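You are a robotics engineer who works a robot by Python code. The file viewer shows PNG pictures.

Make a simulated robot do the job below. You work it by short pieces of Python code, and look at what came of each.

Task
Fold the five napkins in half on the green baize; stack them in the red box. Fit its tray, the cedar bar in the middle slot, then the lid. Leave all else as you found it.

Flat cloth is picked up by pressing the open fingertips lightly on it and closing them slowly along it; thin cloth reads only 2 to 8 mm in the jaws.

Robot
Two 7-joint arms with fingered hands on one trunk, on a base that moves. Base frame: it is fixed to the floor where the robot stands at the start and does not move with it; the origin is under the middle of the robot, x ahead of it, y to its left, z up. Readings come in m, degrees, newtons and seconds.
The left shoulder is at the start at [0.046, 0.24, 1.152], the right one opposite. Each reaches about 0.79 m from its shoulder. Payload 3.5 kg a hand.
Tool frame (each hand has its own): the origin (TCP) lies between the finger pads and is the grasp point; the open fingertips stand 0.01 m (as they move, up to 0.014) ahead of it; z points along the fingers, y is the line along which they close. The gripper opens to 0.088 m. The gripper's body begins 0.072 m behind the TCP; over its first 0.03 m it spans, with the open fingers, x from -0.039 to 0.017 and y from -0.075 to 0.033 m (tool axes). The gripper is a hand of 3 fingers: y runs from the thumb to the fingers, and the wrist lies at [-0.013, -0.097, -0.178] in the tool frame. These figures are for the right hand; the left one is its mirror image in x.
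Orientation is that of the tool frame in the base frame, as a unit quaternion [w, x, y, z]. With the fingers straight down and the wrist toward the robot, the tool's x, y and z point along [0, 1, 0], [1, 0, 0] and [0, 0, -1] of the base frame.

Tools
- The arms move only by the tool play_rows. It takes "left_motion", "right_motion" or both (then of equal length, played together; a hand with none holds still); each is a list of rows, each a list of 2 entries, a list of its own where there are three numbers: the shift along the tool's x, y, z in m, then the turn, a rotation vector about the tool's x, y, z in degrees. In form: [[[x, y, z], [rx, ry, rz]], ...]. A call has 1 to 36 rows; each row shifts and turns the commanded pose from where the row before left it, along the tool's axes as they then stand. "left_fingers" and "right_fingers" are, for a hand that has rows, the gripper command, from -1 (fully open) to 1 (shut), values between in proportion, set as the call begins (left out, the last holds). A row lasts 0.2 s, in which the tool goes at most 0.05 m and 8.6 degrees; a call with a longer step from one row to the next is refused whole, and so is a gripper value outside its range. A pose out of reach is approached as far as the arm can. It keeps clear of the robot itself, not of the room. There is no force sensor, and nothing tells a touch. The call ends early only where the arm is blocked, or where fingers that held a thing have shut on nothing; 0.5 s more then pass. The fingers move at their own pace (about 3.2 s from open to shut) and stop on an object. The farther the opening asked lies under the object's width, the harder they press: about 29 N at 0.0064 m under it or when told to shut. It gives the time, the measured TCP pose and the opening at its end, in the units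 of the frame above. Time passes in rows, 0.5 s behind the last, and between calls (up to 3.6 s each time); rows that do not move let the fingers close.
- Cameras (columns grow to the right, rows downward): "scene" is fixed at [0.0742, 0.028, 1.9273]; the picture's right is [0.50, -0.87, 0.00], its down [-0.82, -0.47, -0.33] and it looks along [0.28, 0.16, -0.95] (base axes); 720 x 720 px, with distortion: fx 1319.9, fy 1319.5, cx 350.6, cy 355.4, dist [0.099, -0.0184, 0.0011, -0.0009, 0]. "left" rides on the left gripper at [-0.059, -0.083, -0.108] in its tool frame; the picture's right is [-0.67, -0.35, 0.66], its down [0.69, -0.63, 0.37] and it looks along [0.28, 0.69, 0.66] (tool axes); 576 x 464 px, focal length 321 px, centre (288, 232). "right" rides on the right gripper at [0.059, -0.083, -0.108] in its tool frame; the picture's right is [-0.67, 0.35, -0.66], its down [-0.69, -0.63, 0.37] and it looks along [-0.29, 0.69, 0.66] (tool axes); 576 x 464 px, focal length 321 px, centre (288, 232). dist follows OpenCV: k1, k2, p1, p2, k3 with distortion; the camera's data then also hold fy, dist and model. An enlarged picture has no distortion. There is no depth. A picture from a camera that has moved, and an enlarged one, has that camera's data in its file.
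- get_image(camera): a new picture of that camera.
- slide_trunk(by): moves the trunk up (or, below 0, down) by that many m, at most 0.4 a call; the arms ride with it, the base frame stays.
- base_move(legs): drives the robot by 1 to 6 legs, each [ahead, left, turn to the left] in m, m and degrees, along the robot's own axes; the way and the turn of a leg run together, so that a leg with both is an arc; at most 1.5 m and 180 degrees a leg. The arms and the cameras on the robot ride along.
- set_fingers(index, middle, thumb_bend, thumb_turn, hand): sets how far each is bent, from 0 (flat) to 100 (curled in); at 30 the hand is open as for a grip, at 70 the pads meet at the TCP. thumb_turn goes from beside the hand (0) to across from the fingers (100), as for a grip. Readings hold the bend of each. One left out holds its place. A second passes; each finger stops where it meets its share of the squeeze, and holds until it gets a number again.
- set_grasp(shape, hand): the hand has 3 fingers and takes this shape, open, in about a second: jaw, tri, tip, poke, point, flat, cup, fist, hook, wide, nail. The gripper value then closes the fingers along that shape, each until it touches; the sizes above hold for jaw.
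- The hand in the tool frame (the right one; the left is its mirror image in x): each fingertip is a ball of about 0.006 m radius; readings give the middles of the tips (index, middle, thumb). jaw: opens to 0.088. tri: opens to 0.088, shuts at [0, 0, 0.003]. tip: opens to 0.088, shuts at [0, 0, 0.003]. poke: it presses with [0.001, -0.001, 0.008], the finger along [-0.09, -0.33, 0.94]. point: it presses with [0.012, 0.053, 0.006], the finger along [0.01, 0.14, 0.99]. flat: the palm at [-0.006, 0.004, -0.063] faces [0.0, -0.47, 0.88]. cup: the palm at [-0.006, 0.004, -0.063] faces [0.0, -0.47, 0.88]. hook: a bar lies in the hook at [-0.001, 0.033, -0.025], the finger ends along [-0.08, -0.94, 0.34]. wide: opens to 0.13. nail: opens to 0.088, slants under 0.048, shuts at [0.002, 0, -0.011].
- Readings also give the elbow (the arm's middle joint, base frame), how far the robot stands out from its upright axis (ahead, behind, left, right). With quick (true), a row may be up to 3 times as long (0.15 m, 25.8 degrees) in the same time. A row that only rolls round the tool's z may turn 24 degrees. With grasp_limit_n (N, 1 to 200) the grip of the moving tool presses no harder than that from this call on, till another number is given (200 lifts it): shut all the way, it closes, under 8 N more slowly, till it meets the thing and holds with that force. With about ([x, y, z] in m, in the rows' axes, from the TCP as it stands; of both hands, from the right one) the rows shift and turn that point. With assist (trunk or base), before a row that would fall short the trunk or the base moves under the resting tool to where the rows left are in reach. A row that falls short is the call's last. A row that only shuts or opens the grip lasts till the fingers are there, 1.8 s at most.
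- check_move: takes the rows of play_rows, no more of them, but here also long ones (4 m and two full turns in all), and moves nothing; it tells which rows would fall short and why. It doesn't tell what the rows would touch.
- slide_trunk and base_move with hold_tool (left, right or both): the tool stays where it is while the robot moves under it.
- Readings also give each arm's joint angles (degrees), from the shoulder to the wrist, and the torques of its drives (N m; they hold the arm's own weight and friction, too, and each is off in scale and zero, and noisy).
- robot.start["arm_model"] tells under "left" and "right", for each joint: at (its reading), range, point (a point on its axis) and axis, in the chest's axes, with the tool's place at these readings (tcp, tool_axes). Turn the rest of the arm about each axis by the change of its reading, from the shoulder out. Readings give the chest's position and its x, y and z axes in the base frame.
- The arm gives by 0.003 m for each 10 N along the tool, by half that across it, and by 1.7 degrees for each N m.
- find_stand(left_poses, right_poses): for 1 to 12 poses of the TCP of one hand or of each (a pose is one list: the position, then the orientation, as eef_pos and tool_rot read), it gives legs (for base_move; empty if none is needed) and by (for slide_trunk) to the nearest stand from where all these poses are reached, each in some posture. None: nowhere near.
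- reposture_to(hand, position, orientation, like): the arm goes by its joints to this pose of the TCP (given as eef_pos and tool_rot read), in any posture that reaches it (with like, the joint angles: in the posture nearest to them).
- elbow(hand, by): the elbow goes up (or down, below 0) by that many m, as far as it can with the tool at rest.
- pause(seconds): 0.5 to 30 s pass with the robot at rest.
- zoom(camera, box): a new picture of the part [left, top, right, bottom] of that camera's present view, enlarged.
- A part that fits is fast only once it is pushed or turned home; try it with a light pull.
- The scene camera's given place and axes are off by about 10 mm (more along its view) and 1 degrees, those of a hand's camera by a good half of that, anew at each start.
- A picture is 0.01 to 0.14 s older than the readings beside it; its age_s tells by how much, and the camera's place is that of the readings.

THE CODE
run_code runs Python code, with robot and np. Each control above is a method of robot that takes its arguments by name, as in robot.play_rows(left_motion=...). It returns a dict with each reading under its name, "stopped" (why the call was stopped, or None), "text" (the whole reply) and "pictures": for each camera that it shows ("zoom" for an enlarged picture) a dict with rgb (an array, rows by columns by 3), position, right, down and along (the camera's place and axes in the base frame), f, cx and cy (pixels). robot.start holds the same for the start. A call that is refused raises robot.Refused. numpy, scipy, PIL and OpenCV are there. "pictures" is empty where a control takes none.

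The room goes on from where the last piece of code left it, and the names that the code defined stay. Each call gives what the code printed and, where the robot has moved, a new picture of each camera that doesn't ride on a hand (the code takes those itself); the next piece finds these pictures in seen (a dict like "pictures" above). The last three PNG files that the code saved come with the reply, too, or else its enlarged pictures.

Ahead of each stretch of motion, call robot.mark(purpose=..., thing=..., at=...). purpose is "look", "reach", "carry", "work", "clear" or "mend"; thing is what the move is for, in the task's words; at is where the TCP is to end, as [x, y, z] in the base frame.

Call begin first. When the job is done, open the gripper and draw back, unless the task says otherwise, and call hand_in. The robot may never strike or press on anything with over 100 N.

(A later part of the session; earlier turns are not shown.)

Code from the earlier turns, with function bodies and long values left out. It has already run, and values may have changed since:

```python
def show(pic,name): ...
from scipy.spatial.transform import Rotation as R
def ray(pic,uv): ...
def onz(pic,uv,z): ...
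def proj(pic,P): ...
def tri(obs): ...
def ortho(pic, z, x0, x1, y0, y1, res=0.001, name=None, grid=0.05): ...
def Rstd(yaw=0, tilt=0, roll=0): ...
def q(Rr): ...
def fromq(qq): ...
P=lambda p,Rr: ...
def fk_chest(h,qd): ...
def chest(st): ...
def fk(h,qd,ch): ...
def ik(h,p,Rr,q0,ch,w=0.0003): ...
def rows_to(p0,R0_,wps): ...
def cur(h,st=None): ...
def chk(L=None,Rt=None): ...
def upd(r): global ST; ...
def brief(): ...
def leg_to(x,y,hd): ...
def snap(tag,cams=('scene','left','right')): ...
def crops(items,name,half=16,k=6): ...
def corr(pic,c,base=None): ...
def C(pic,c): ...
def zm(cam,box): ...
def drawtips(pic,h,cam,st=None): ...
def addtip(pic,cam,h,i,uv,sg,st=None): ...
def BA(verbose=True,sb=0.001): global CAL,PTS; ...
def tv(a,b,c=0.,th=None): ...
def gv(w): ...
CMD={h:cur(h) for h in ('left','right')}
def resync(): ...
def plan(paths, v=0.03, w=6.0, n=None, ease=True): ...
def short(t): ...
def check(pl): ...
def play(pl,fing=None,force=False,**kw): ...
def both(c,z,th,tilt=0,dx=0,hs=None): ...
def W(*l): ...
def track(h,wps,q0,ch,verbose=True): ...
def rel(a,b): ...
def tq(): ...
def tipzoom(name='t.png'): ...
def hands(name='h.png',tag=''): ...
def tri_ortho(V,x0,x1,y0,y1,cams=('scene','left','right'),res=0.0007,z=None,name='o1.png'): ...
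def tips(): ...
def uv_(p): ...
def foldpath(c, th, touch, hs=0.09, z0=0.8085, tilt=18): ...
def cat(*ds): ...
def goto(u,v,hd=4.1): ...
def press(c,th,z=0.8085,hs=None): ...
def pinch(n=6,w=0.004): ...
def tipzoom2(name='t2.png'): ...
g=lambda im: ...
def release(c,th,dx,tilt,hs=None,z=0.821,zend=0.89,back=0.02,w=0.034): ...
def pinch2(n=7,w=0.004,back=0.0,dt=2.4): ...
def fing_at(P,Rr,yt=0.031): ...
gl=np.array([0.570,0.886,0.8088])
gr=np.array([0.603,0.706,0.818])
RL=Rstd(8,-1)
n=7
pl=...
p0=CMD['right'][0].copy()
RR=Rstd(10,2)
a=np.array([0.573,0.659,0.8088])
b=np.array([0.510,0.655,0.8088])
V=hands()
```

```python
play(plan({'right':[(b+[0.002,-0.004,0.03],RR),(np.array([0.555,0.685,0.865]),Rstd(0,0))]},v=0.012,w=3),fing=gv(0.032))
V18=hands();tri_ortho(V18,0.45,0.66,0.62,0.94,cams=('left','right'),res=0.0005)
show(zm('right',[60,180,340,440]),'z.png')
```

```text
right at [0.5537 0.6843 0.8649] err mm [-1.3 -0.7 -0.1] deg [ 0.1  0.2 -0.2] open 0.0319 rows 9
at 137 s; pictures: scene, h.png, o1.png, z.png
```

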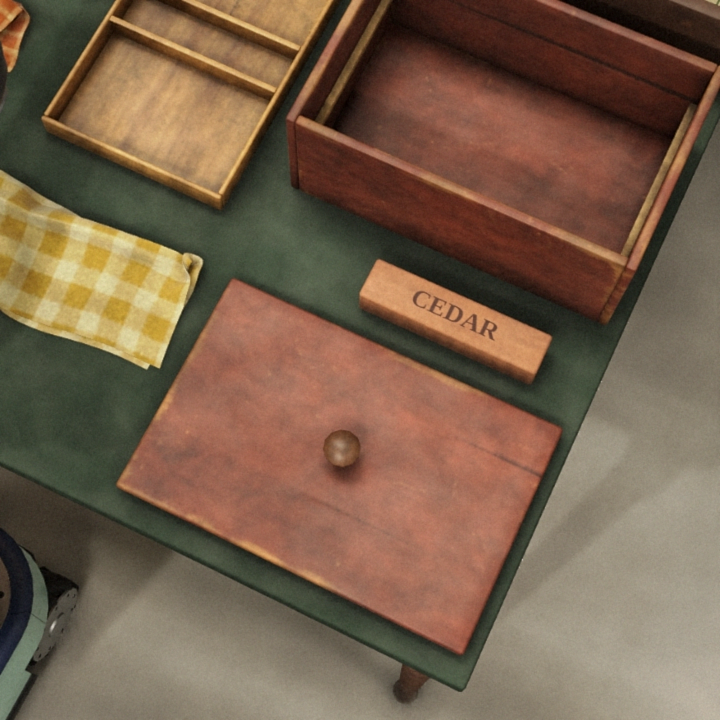

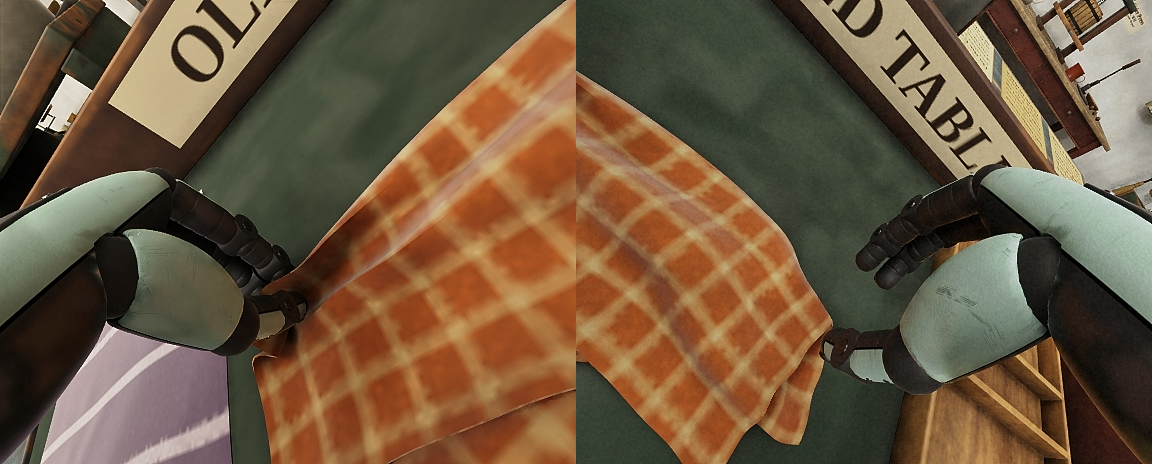

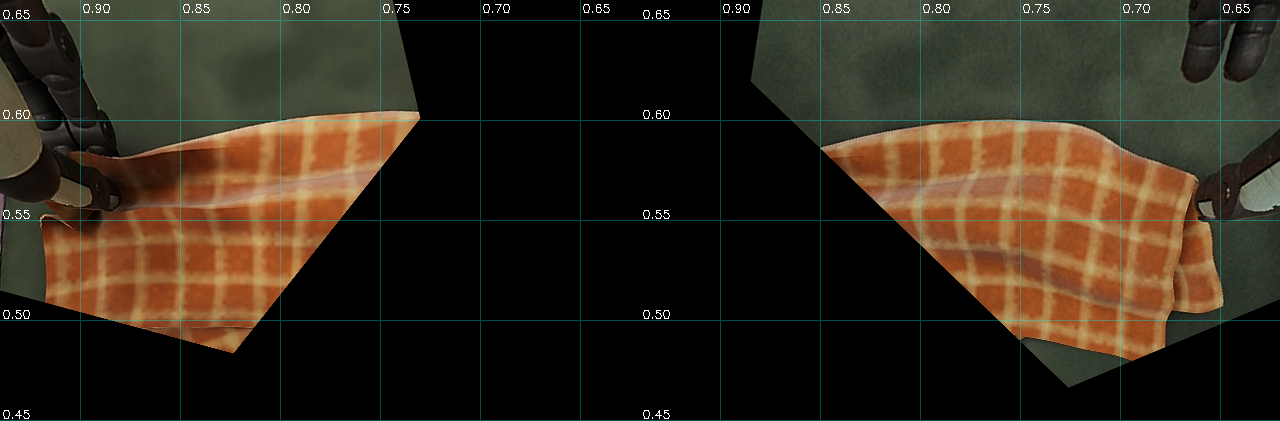

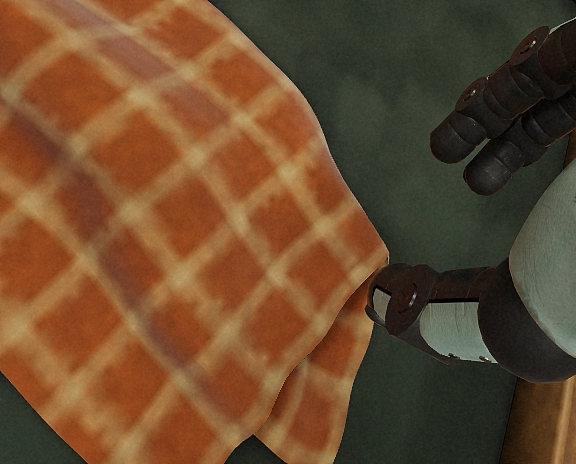

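```python
gr=np.array([0.567,0.691,0.8088]);RR=Rstd(-10,-0.5)
play(plan({'right':[(gr+[0,0,0.025],RR),(gr,RR)]},v=0.012,w=3),fing=gv(0.028));tq()
tipzoom('t0.png')
n=7
pl={'right':[(gr+[-0.0015*min(i,4),0,0.0002*min(i,4)],Rstd(-10,-0.5-0.5*min(i,4))) for i in range(n)]}
try: play(pl,fing=gv(0.004))
except RuntimeError as e: print(e)
tips();V=hands();tipzoom();
```

```text
right at [0.5655 0.691  0.8113] err mm [-1.5  0.   2.5] deg [0.1 0.3 0.1] open 0.0289 rows 7
tq L [12.45, 2.65, 3.29, 1.72, 0.25, -0.13, 0.01] R [11.17, 3.83, 2.7, -1.21, 0.22, 0.15, 0.06]
right at [0.5605 0.6906 0.8117] err mm [-0.5 -0.4  2.1] deg [ 0.3 -0.   0. ] open 0.0008 rows 7
L [[-0.0058, 0.0064, 0.003], [0.0091, 0.0032, 0.0033], [-0.0005, -0.006, 0.0021]] [69.0, 71.0, 68.0, 100.0] 
R [[0.005, 0.0018, 0.0031], [-0.0085, 0.0037, 0.002], [-0.0003, -0.0099, 0.0025]] [70.0, 71.0, 66.0, 100.0]
at 142 s; pictures: scene, t0.png, h.png, t.png
```

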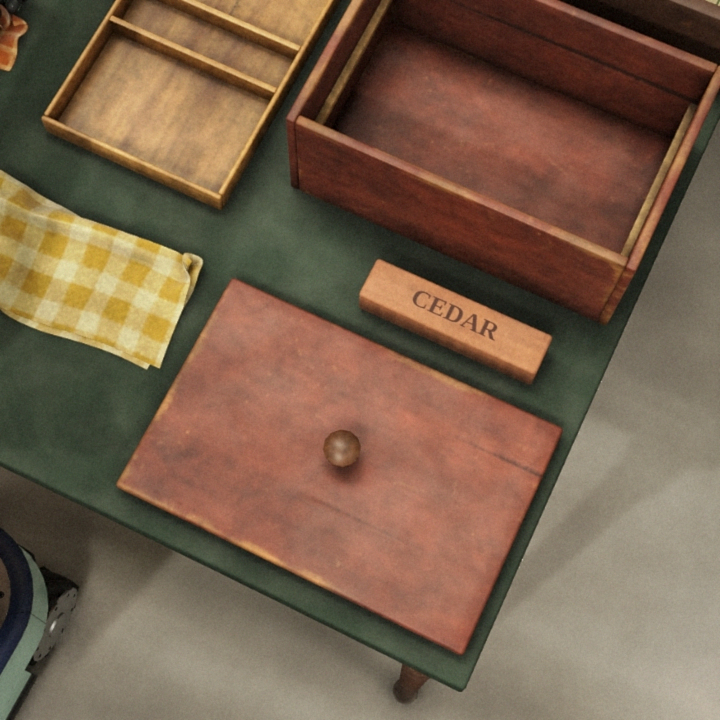

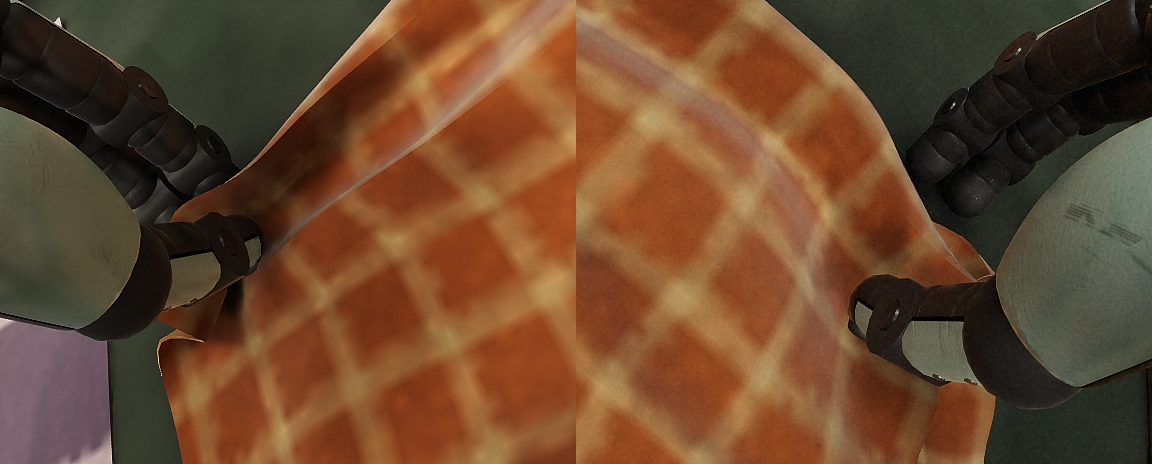

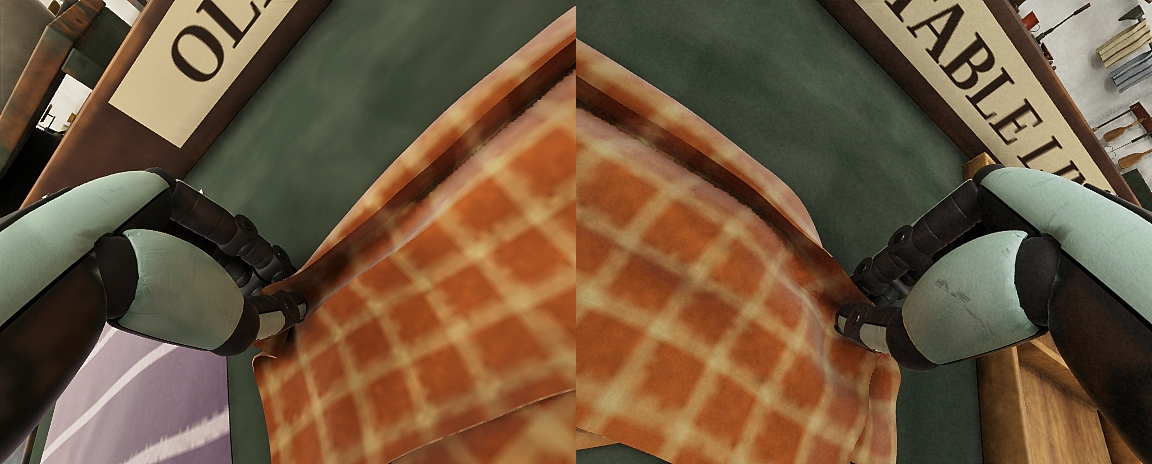

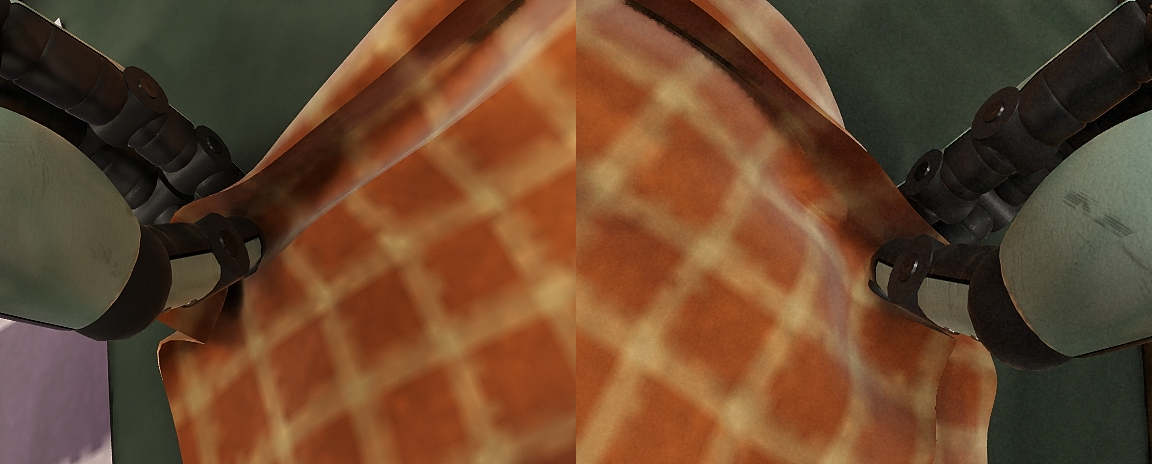

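```python
c5=np.array([0.455,0.783,0]);h5=0.10
play(plan(W(both(c5,0.865,1,-1,0.10,0.098),both(c5,0.93,3,0,0.06,h5),both(c5,0.958,4.2,0,0,h5)),v=0.02));tips()
V=hands();
```

```text
left at [0.447  0.8828 0.9571] err mm [-0.7  0.1 -0.9] deg [ 0.2 -0.2  0.3] open 0.0015 rows 12
right at [0.4611 0.6823 0.9569] err mm [-1.2 -1.  -1.1] deg [-0.2 -0.  -0.3] open 0.0 rows 12
L [[-0.005, 0.0025, 0.0024], [0.0092, 0.0017, 0.0023], [0.0007, -0.0093, 0.0022]] [71.0, 71.0, 67.0, 100.0] 
R [[0.0047, 0.0017, 0.0046], [-0.0085, 0.0037, 0.002], [-0.001, -0.01, 0.0036]] [70.0, 71.0, 67.0, 100.0]
at 145 s; pictures: scene, h.png
```

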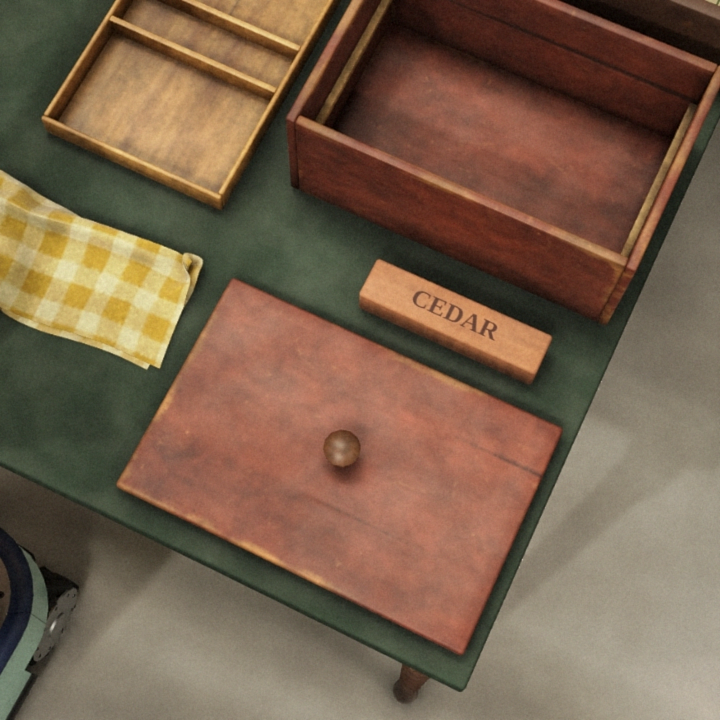

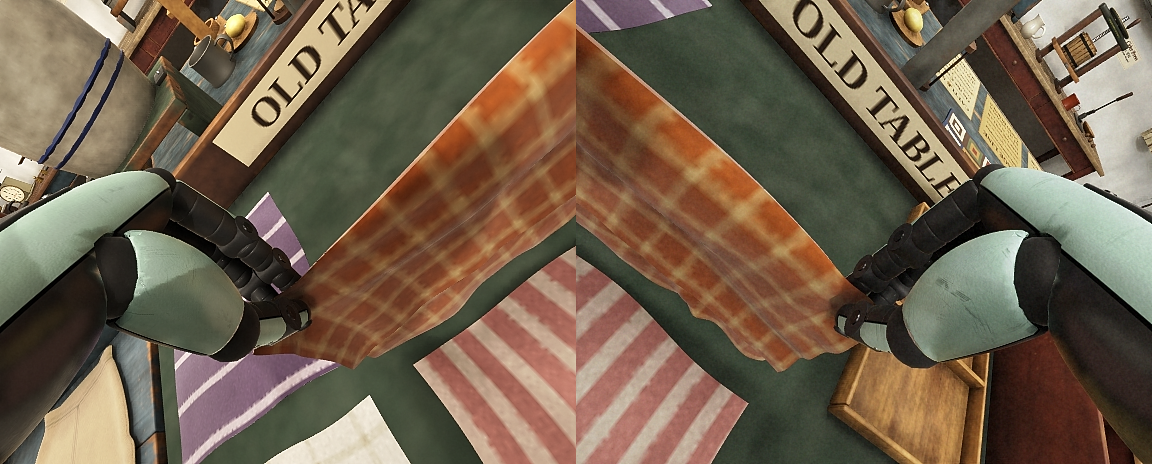

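```python
robot.mark(purpose='work',thing='orange napkin',at=[0.578,0.892,0.821])
lay=W(both(c5,0.925,4.2,2,0.014,h5),both(c5,0.885,4.2,7,0.052,h5),both(c5,0.848,4.2,12,0.095,h5),both(c5,0.821,4.2,15,0.132,h5))
play(plan(lay,v=0.018,w=4))
V=hands('h1.png')
robot.mark(purpose='clear',thing='orange napkin',at=[0.52,0.888,0.89])
release(c5,4.2,0.132,15,hs=h5,back=0.07,w=0.05)
V19=hands();tri_ortho(V19,0.42,0.66,0.62,0.94,cams=('left','right'),res=0.0006)
```

```text
left at [0.5799 0.8921 0.82  ] err mm [ 0.6 -0.3 -1. ] deg [ 0.1 -0.2  0.1] open 0.0015 rows 13
right at [0.5937 0.6918 0.8205] err mm [-0.3 -1.1 -0.5] deg [ 0.  -0.1  0.1] open 0.0 rows 13
left at [0.5091 0.887  0.8891] err mm [-0.4 -0.3 -0.9] deg [-0.1  0.1  0.3] open 0.0486 rows 14
right at [0.5237 0.6873 0.8894] err mm [-0.5 -0.5 -0.6] deg [0.2 0.  0.1] open 0.0494 rows 14
at 153 s; pictures: scene, h1.png, h.png, o1.png
```

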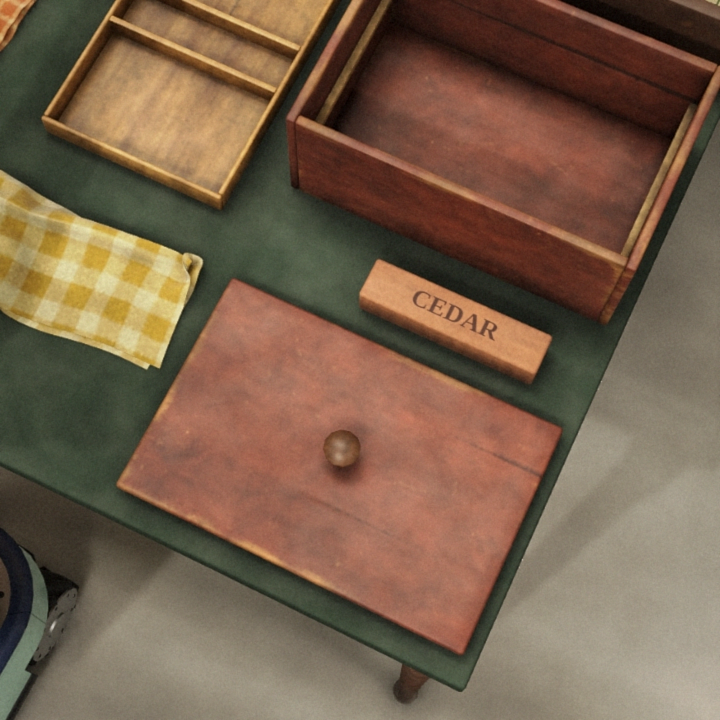

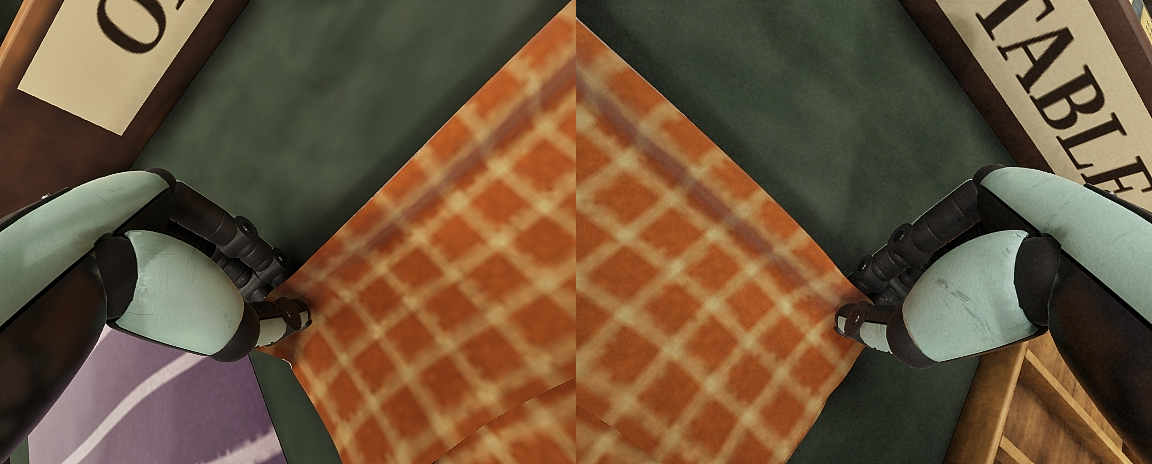

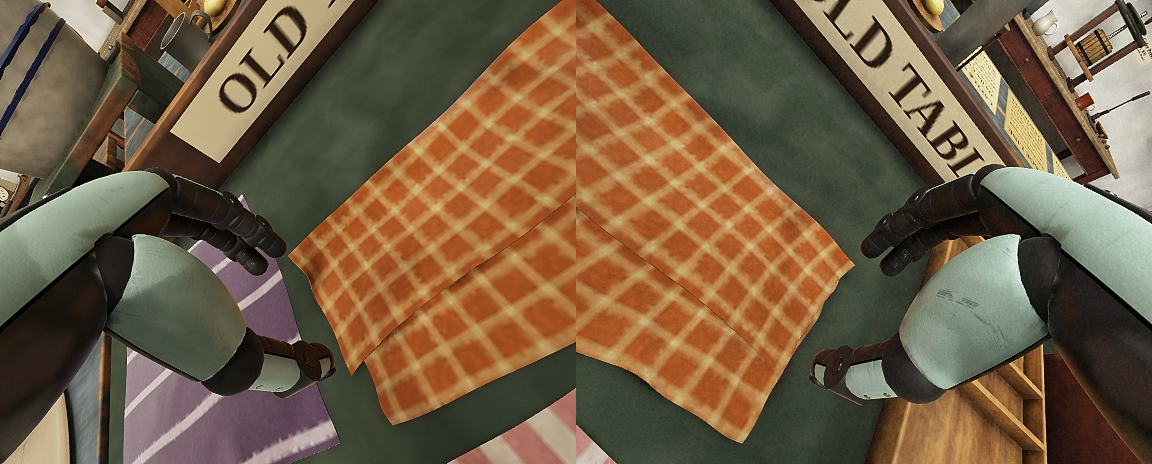

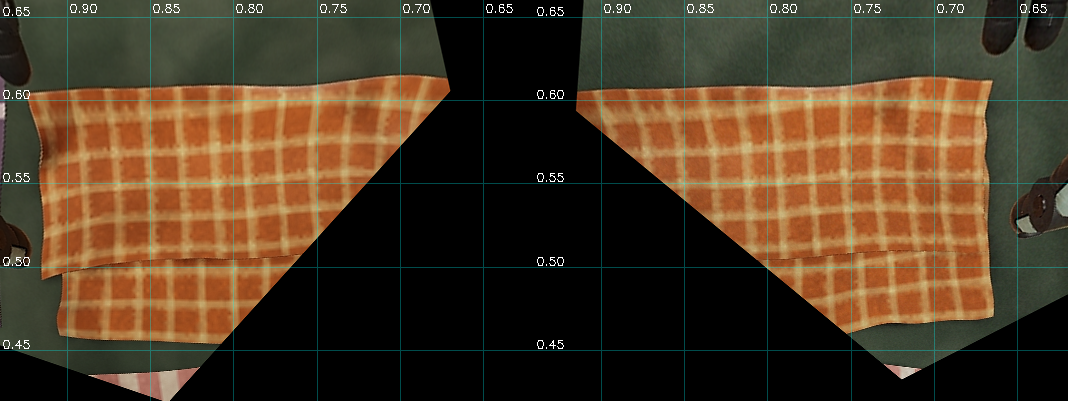

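```python
robot.mark(purpose='work',thing='orange napkin',at=[0.45,0.885,0.815])
RL=Rstd(3,8);RR=Rstd(3,8)
a_l=fing_at((0.519,0.886),RL)+[0,0,0.0008];a_r=fing_at((0.528,0.694),RR)+[0,0,0.0008]
play(plan({'left':[(a_l+[0,0,0.018],RL),(a_l,RL)],'right':[(a_r+[0,0,0.018],RR),(a_r,RR)]},v=0.014,w=3));tq()
b_l=a_l+[-0.043,-0.002,0];b_r=a_r+[-0.043,-0.002,0]
play(plan({'left':[(b_l,RL)],'right':[(b_r,RR)]},v=0.007));tq()
V=hands();tri_ortho(V,0.40,0.64,0.62,0.94,cams=('left','right'),res=0.0005)
```

```text
left at [0.4891 0.8838 0.8157] err mm [ 0.3 -0.6  2.1] deg [ 0.1 -0.5 -0.2] open 0.0486 rows 7
right at [0.4971 0.6921 0.8153] err mm [-0.7 -0.3  1.7] deg [-0.  -0.6 -0.1] open 0.0494 rows 7
tq L [10.4, 2.9, 3.45, 0.98, 0.25, -0.01, 0.03] R [11.19, 3.0, 3.57, -1.19, 0.11, -0.07, 0.09]
left at [0.4468 0.8817 0.8156] err mm [ 1.  -0.7  2. ] deg [ 0.1 -0.6 -0.2] open 0.0483 rows 8
right at [0.4556 0.6897 0.8156] err mm [ 0.8 -0.7  2. ] deg [ 0.1 -0.5 -0. ] open 0.0498 rows 8
tq L [8.76, 3.65, 2.93, 1.06, 0.56, -0.32, 0.02] R [9.73, 2.88, 2.66, -0.12, 0.69, 0.1, 0.06]
at 157 s; pictures: scene, h.png, o1.png
```

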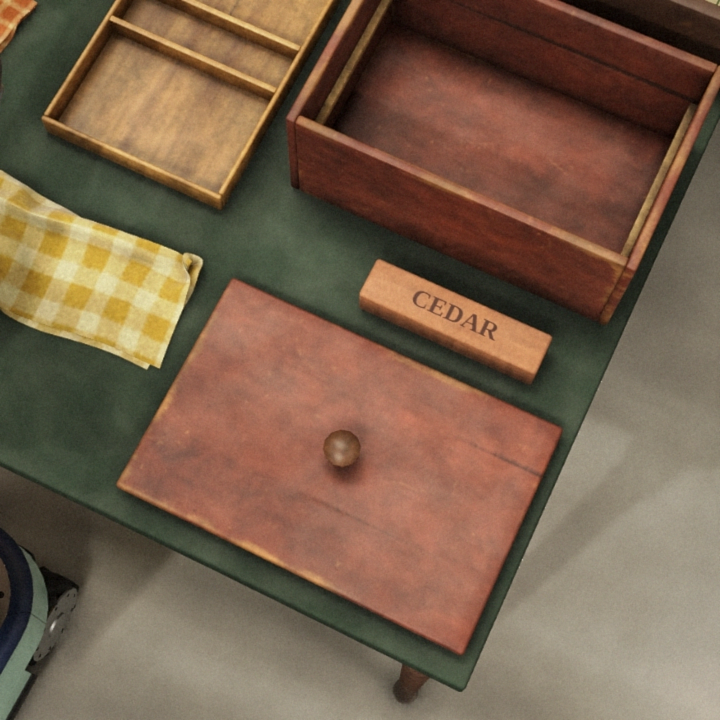

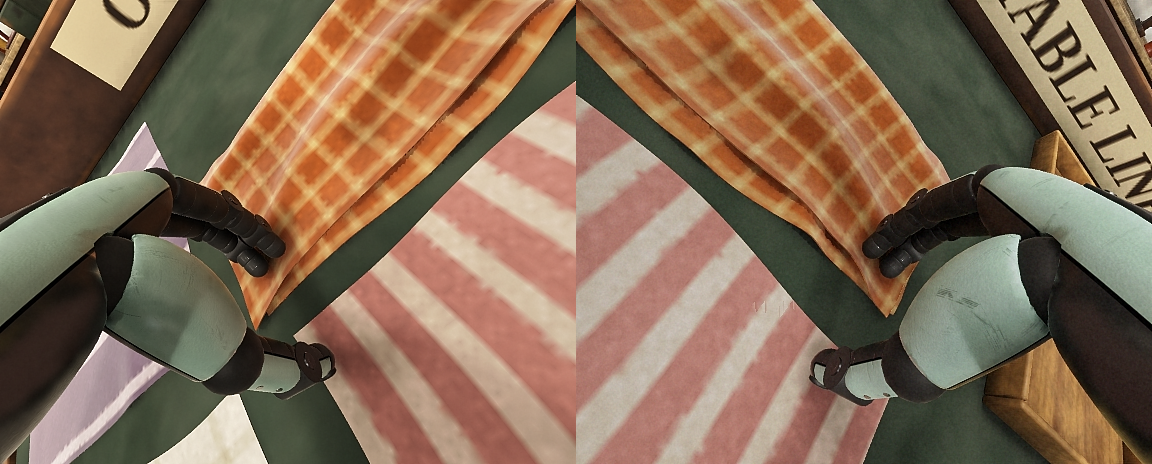

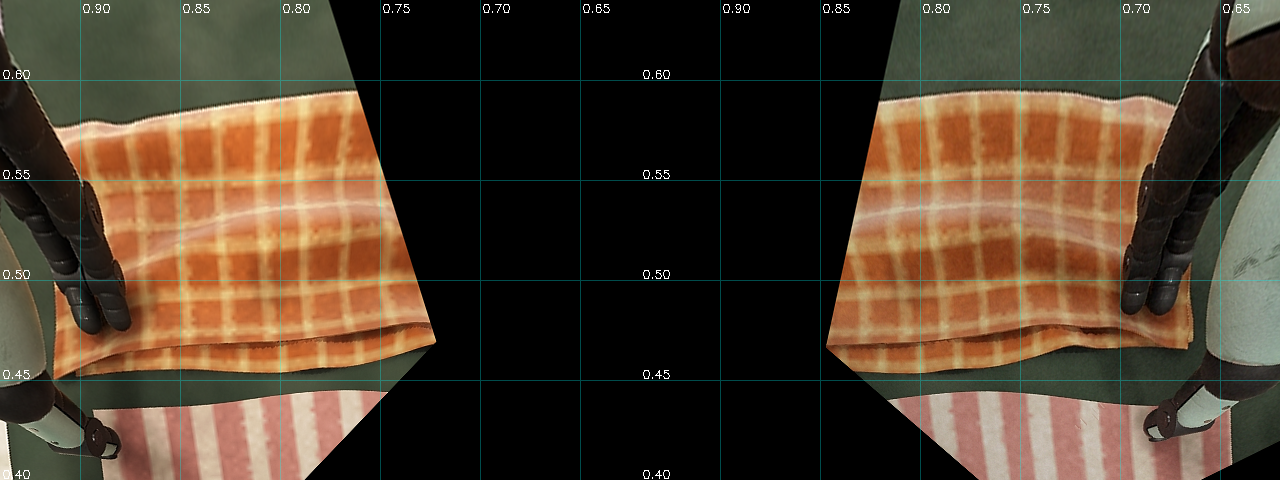

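```python
cp=np.array([0.313,0.766,0]);thp=0.5
def foldpath(c,th,touch,hs=0.09,tilt=16,zt=0.932,run=0.115,th2=None):
    th2=th if th2 is None else th2
    up=W(both(c,0.85,th,0,0.1*touch,hs),both(c,0.905,(th+th2)/2,0,0.5*touch,hs+0.001),both(c,zt,th2,0,touch,hs+0.002))
    lay=W(both(c,0.91,th2,2,touch+0.09*run,hs+0.002),both(c,0.878,th2,0.4*tilt,touch+0.38*run,hs+0.002),both(c,0.846,th2,0.75*tilt,touch+0.70*run,hs+0.002),both(c,0.821,th2,tilt,touch+run,hs+0.002))
    return up,lay
print(check(cat(W(both(cp,0.87,thp),both(cp,0.8065,thp)),*foldpath(cp,thp,-0.02))))
robot.mark(purpose='reach',thing='pink napkin',at=[0.312,0.856,0.811])
m={'left':(b_l+[-0.002,0,0.035],RL),'right':(b_r+[-0.002,0,0.035],RR)}
pl=plan(W(m,both(cp,0.87,thp,0,0.08),both(cp,0.86,thp,-0.5)),v=0.025,w=3)
print(check(pl))
```

```text
left hand would fall short: row 5 (row 5: joint 4 at its end (1 is at the shoulder); short by 0.024 m and 0.0 degrees; another posture of the arm reaches the last pose; with assist the robot looks for a place from which the rows are in reach)
every row is in reach
at 157 s; pictures: scene
```

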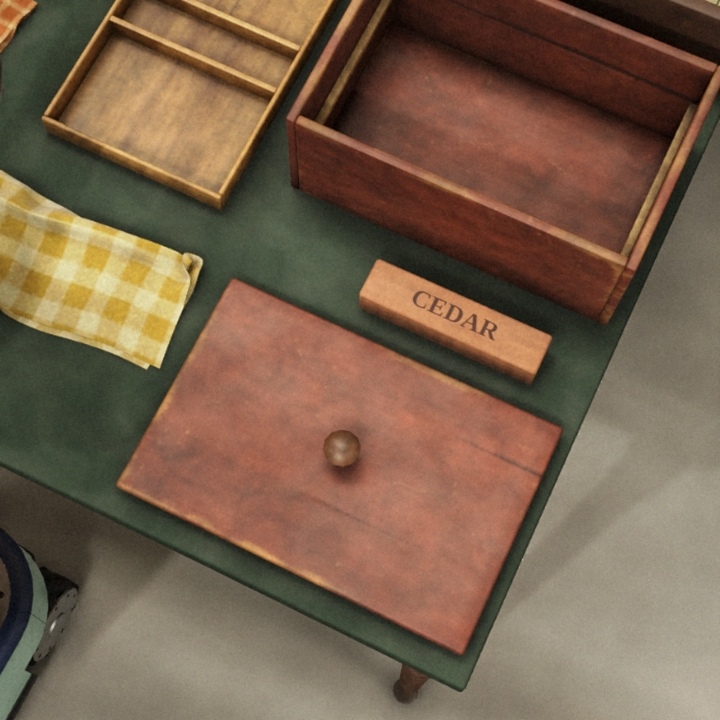

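```python
def foldpath(c,th,touch,hs=0.09,tilt=16,zt=0.932,run=0.115,th2=None,t0=0):
    th2=th if th2 is None else th2
    up=W(both(c,0.85,th,0.2*t0,0.1*touch,hs),both(c,0.905,(th+th2)/2,0.7*t0,0.5*touch,hs+0.001),both(c,zt,th2,t0,touch,hs+0.002))
    f=lambda s:t0+(tilt-t0)*s
    lay=W(both(c,0.91,th2,f(0.12),touch+0.09*run,hs+0.002),both(c,0.878,th2,f(0.4),touch+0.38*run,hs+0.002),both(c,0.846,th2,f(0.75),touch+0.70*run,hs+0.002),both(c,0.821,th2,tilt,touch+run,hs+0.002))
    return up,lay
print(check(cat(W(both(cp,0.87,thp),both(cp,0.8065,thp)),*foldpath(cp,thp,-0.035,t0=15,tilt=18,th2=3))))
play(plan(W(m,both(cp,0.885,thp,0,0.06),both(cp,0.875,thp,-0.5)),v=0.025,w=3),fing=gv(0.052))
V20=hands();tri_ortho(V20,0.16,0.64,0.60,0.94,cams=('left','right'),res=0.0006,z=0.802)
```

```text
every row is in reach
left at [0.312  0.8555 0.8737] err mm [-0.2 -0.5 -1.3] deg [-0.1 -0.1  0.1] open 0.0509 rows 9
right at [0.313  0.6755 0.8747] err mm [-0.8 -0.5 -0.3] deg [0.2 0.2 0.1] open 0.0521 rows 9
at 160 s; pictures: scene, h.png, o1.png
```

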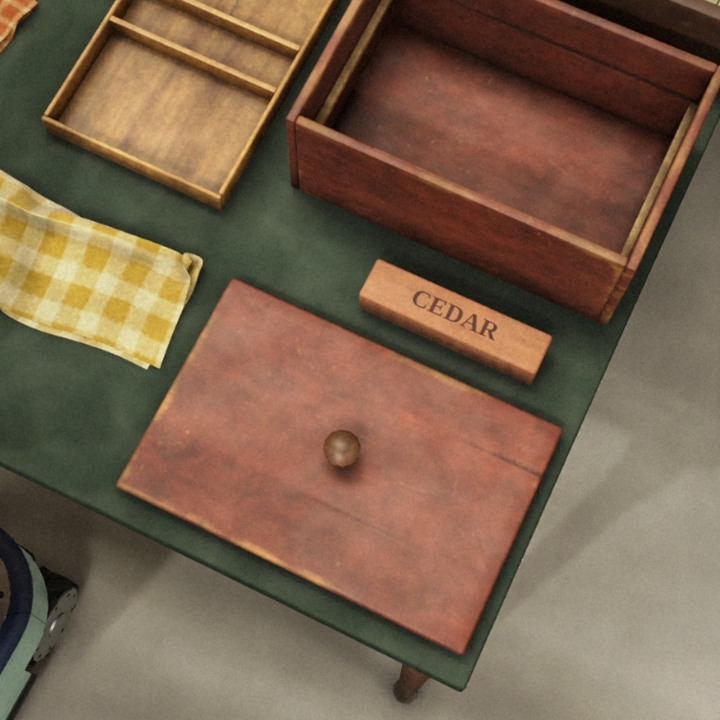

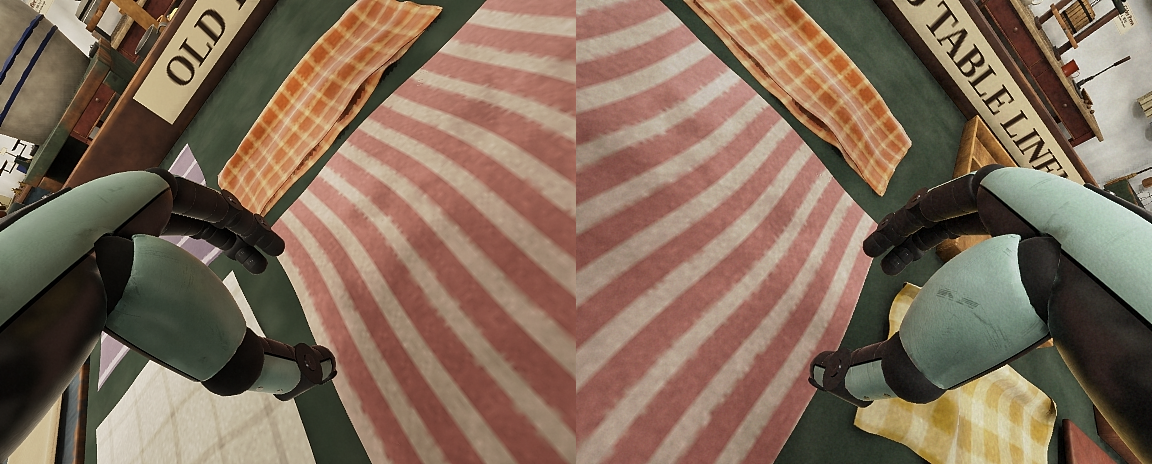

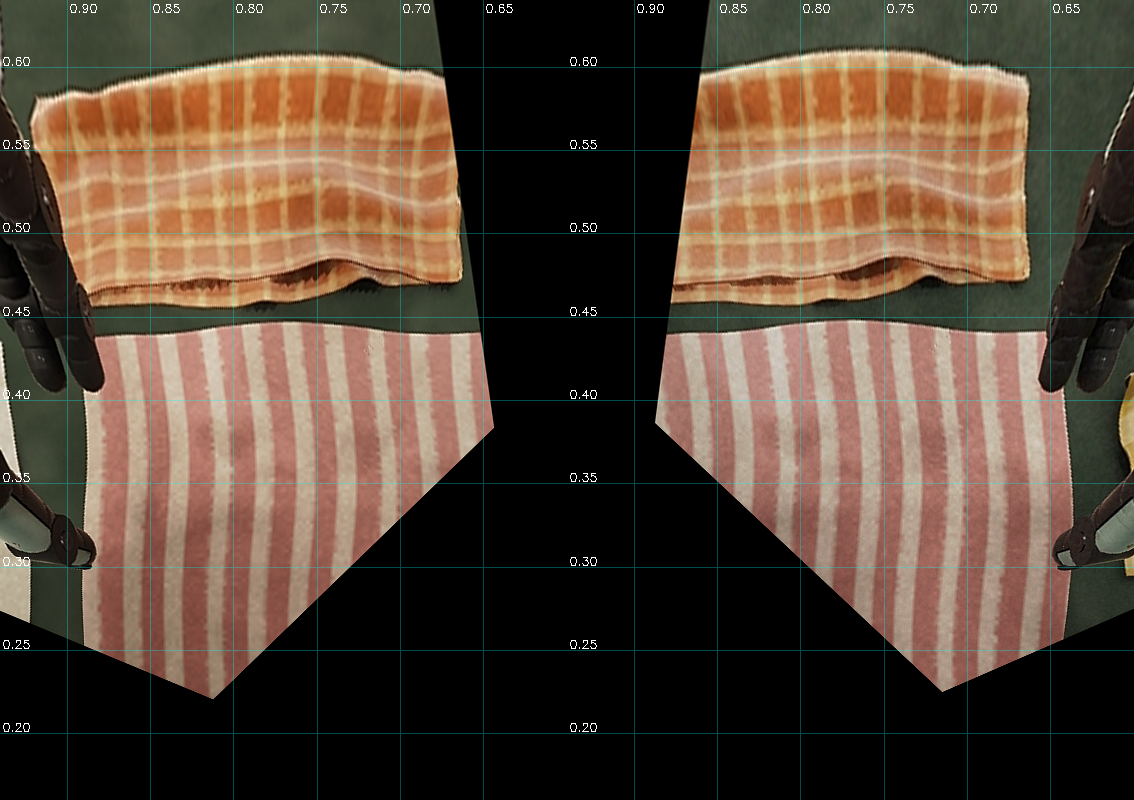

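```python
cp=np.array([0.3165,0.763,0]);thp=1.0
def offs(): return {h:cur(h)[0]-CMD[h][0] for h in CMD}
def midpinch(c,th,pre=0.0034,hs=0.09,n=10):
    o=offs();T0={'left':-0.7,'right':-0.2}
    def pose(pr,dt):
        return {h:(both(c,0.811-pr,th,0,0,hs)[h][0]-o[h]*[1,1,1],Rstd(th,T0[h]+dt)) for h in CMD}
    play(plan(W(pose(-0.014,0),pose(pre,0)),v=0.013));tq()
    tipzoom('t0.png')
    robot.mark(purpose='work',thing=NAME,at=[float(v) for v in pose(0,0)['left'][0]])
    seq=[pose(pre-(pre-0.0014)*min(i/7,1),-2*min(i/8,1)**2) for i in range(1,n+1)]
    try: play(W(*seq),fing=gv(0.004))
    except RuntimeError as e: print(e)
    tips();tq()
NAME='pink napkin'
midpinch(cp,thp)
V=hands();tipzoom();tri_ortho(V,0.22,0.46,0.62,0.92,cams=('left','right'),res=0.0006,z=0.802)
```

```text
left at [0.3142 0.8529 0.8105] err mm [-0.9 -0.6  1.6] deg [ 0.2 -0.1 -0.1] open 0.0502 rows 6
right at [0.3178 0.6729 0.8107] err mm [-1.1 -0.6  2.8] deg [0.1 0.1 0.1] open 0.0521 rows 6
tq L [6.07, 3.31, 2.13, 1.42, 0.34, 0.16, 0.0] R [7.47, 2.85, 2.2, 0.84, 0.35, -0.43, 0.04]
STOPPED stopped in row 4 (right hand): the held thing left the tool; the commanded pose is now the measured one
left at [0.3151 0.8526 0.8099] err mm [-0.  -0.9 -1. ] deg [ 0.1  1.9 -0.1] open 0.0 rows 10
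right at [0.3175 0.673  0.8097] err mm [-1.4 -0.5 -0.2] deg [0.  2.1 0.1] open 0.0046 rows 10
stopped in row 4 (right hand): the held thing left the tool; the commanded pose is now the measured one
L [[-0.0037, 0.003, 0.0017], [0.0091, -0.0059, 0.0008], [0.0004, -0.0033, -0.0011]] [71.0, 74.0, 67.0, 100.0] 
R [[0.0057, 0.0045, 0.0015], [-0.008, 0.0057, 0.0016], [-0.0024, 0.0007, -0.0007]] [71.0, 71.0, 72.0, 100.0]
tq L [6.58, 4.42, 3.89, 2.48, -0.09, -0.32, 0.06] R [10.65, 3.38, 3.54, 0.86, -0.13, 0.27, 0.12]
at 165 s; pictures: scene, h.png, t.png, o1.png
```

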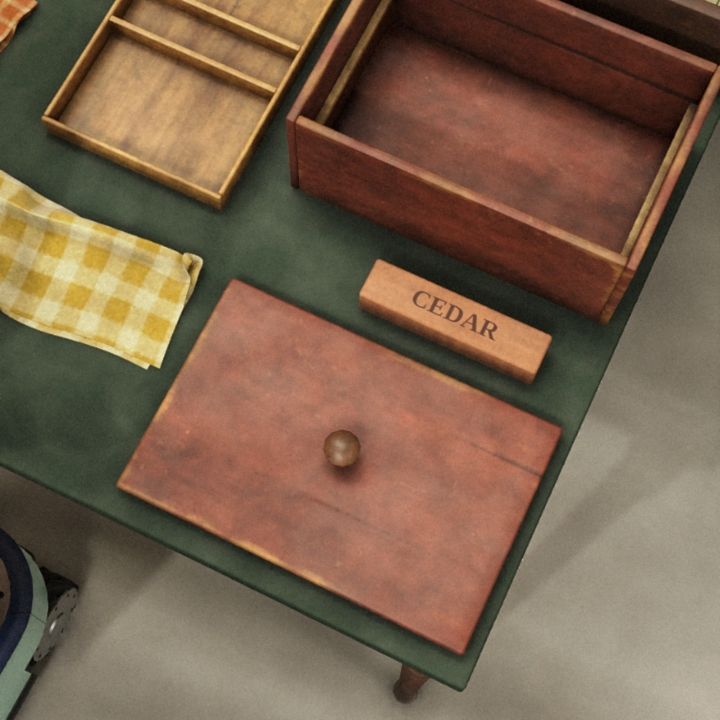

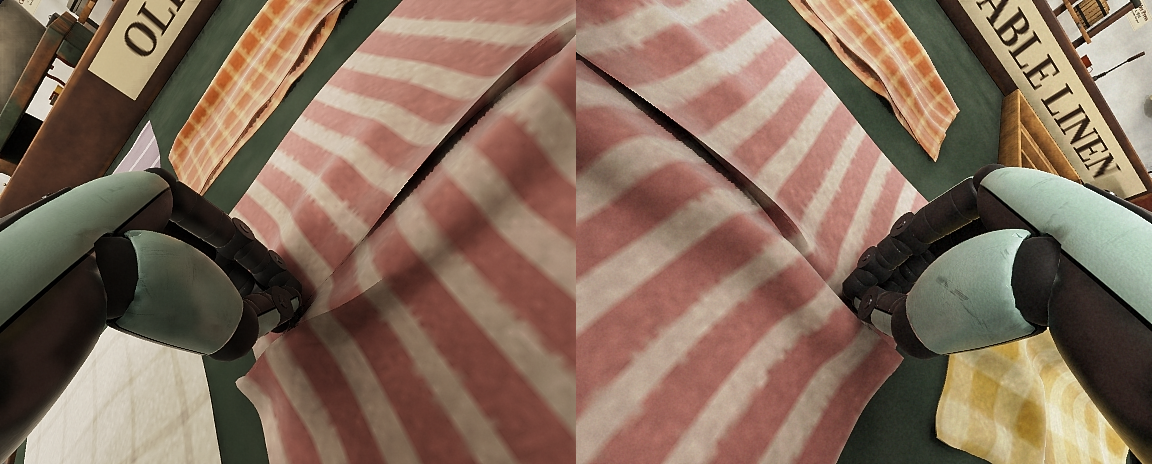

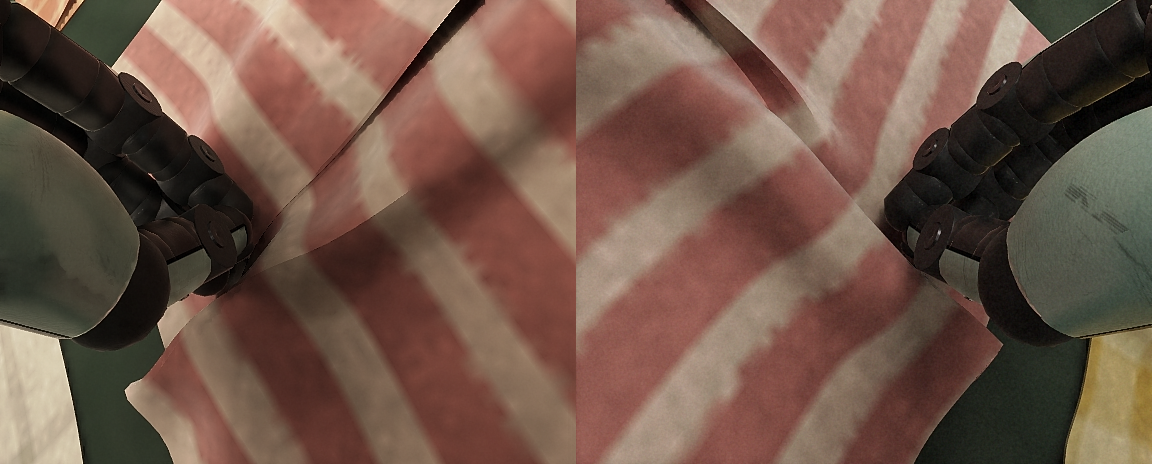

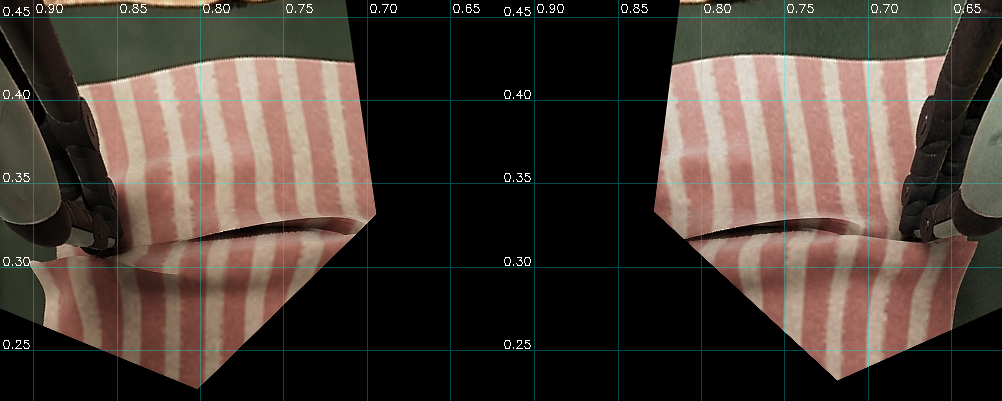

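```python
robot.mark(purpose='mend',thing='pink napkin',at=[0.297,0.853,0.811])
pl={h:[(CMD[h][0]+[0.001,0,0.012],CMD[h][1]),(CMD[h][0]+[0.001,0,0.026],CMD[h][1])] for h in CMD}
play(pl)
gl=np.array([0.297,0.853,0.8098]);gr=np.array([0.307,0.673,0.8098]);RL=Rstd(3,-1);RR=Rstd(3,-1)
play(plan({'left':[(gl+[0,0,0.027],RL)],'right':[(gr+[0,0,0.027],RR)]},n=5),fing=gv(0.03))
V=hands('h0.png');tri_ortho(V,0.22,0.46,0.62,0.92,cams=('left','right'),res=0.0006,z=0.812)
```

```text
left at [0.3165 0.8532 0.8353] err mm [ 0.4  0.6 -0.6] deg [0. 0. 0.] open 0.0046 rows 2
right at [0.3189 0.6733 0.8354] err mm [ 0.4  0.3 -0.3] deg [0. 0. 0.] open 0.0027 rows 2
left at [0.2972 0.8533 0.8369] err mm [0.2 0.3 0.1] deg [-0.  -0.1 -0.2] open 0.03 rows 5
right at [0.3068 0.6727 0.8365] err mm [-0.2 -0.3 -0.3] deg [0.1 0.  0. ] open 0.0285 rows 5
at 167 s; pictures: scene, h0.png, o1.png
```

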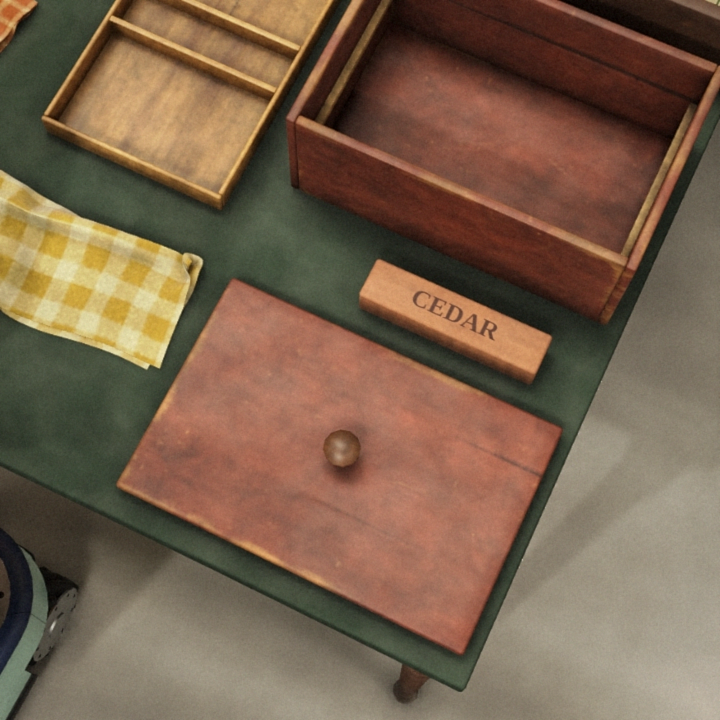

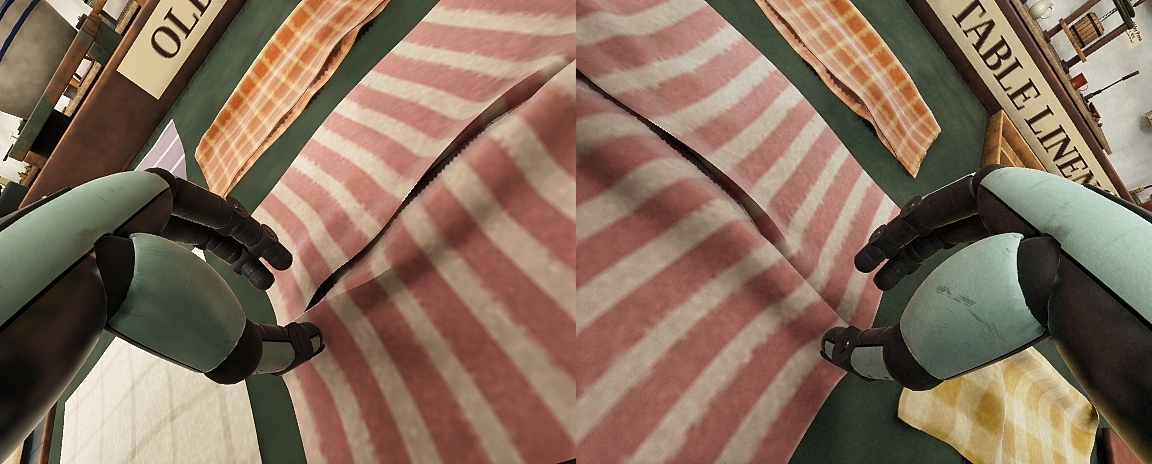

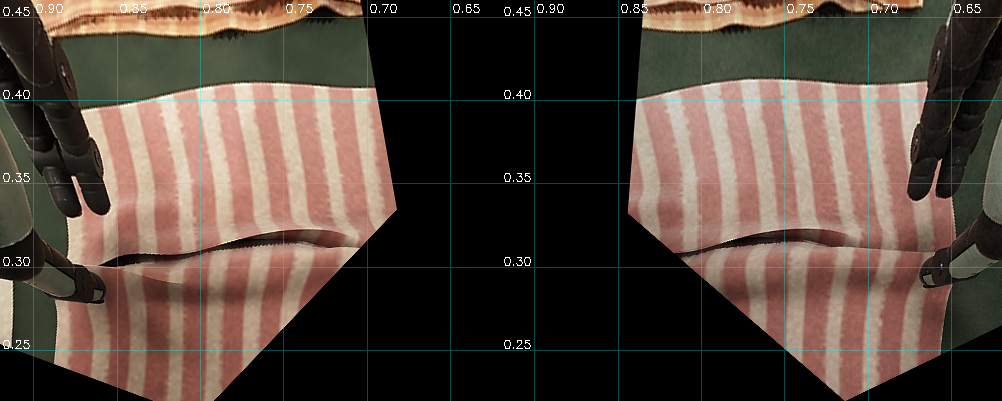

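```python
gl[2]=gr[2]=0.8095
play(plan({'left':[(gl,RL)],'right':[(gr,RR)]},v=0.01));tq()
def pinch2(n=7,w=0.004,back=0.0,dt=2.0,ease=0.0008):
    pl={}
    for h in CMD:
        p,Rr=CMD[h];yv=Rr.apply([0,1,0]);yv[2]=0
        pl[h]=[(p+[0,0,ease*min(i,4)/4]-yv*back*min(i,4)/4,Rr*R.from_euler('x',-dt*min(i,4)/4,degrees=True)) for i in range(n)]
    try: play(pl,fing=gv(w))
    except RuntimeError as e: print(e)
    tips()
pinch2()
V=hands();tipzoom();tipzoom2()
```

```text
left at [0.2967 0.8529 0.8107] err mm [-0.3 -0.1  1.2] deg [-0.   0.  -0.2] open 0.0304 rows 4
right at [0.307  0.6733 0.8115] err mm [0.  0.3 2. ] deg [0.2 0.1 0. ] open 0.0293 rows 4
tq L [6.96, 3.76, 3.25, 2.2, 0.03, 0.04, 0.06] R [8.65, 3.56, 2.08, 0.79, -0.14, 0.05, 0.16]
left at [0.2968 0.8526 0.8111] err mm [-0.2 -0.4  0.8] deg [-0.1  0.2  0.1] open 0.0008 rows 7
right at [0.3074 0.6731 0.8111] err mm [0.4 0.1 0.8] deg [0.2 0.  0. ] open 0.0 rows 7
L [[-0.0056, 0.0038, 0.0035], [0.0099, 0.0038, 0.0032], [-0.0005, -0.0077, 0.0017]] [70.0, 71.0, 68.0, 100.0] 
R [[0.0049, 0.0012, 0.0044], [-0.0086, 0.0028, 0.0036], [-0.001, -0.0082, 0.002]] [70.0, 71.0, 67.0, 100.0]
at 172 s; pictures: scene, h.png, t.png, t2.png
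```

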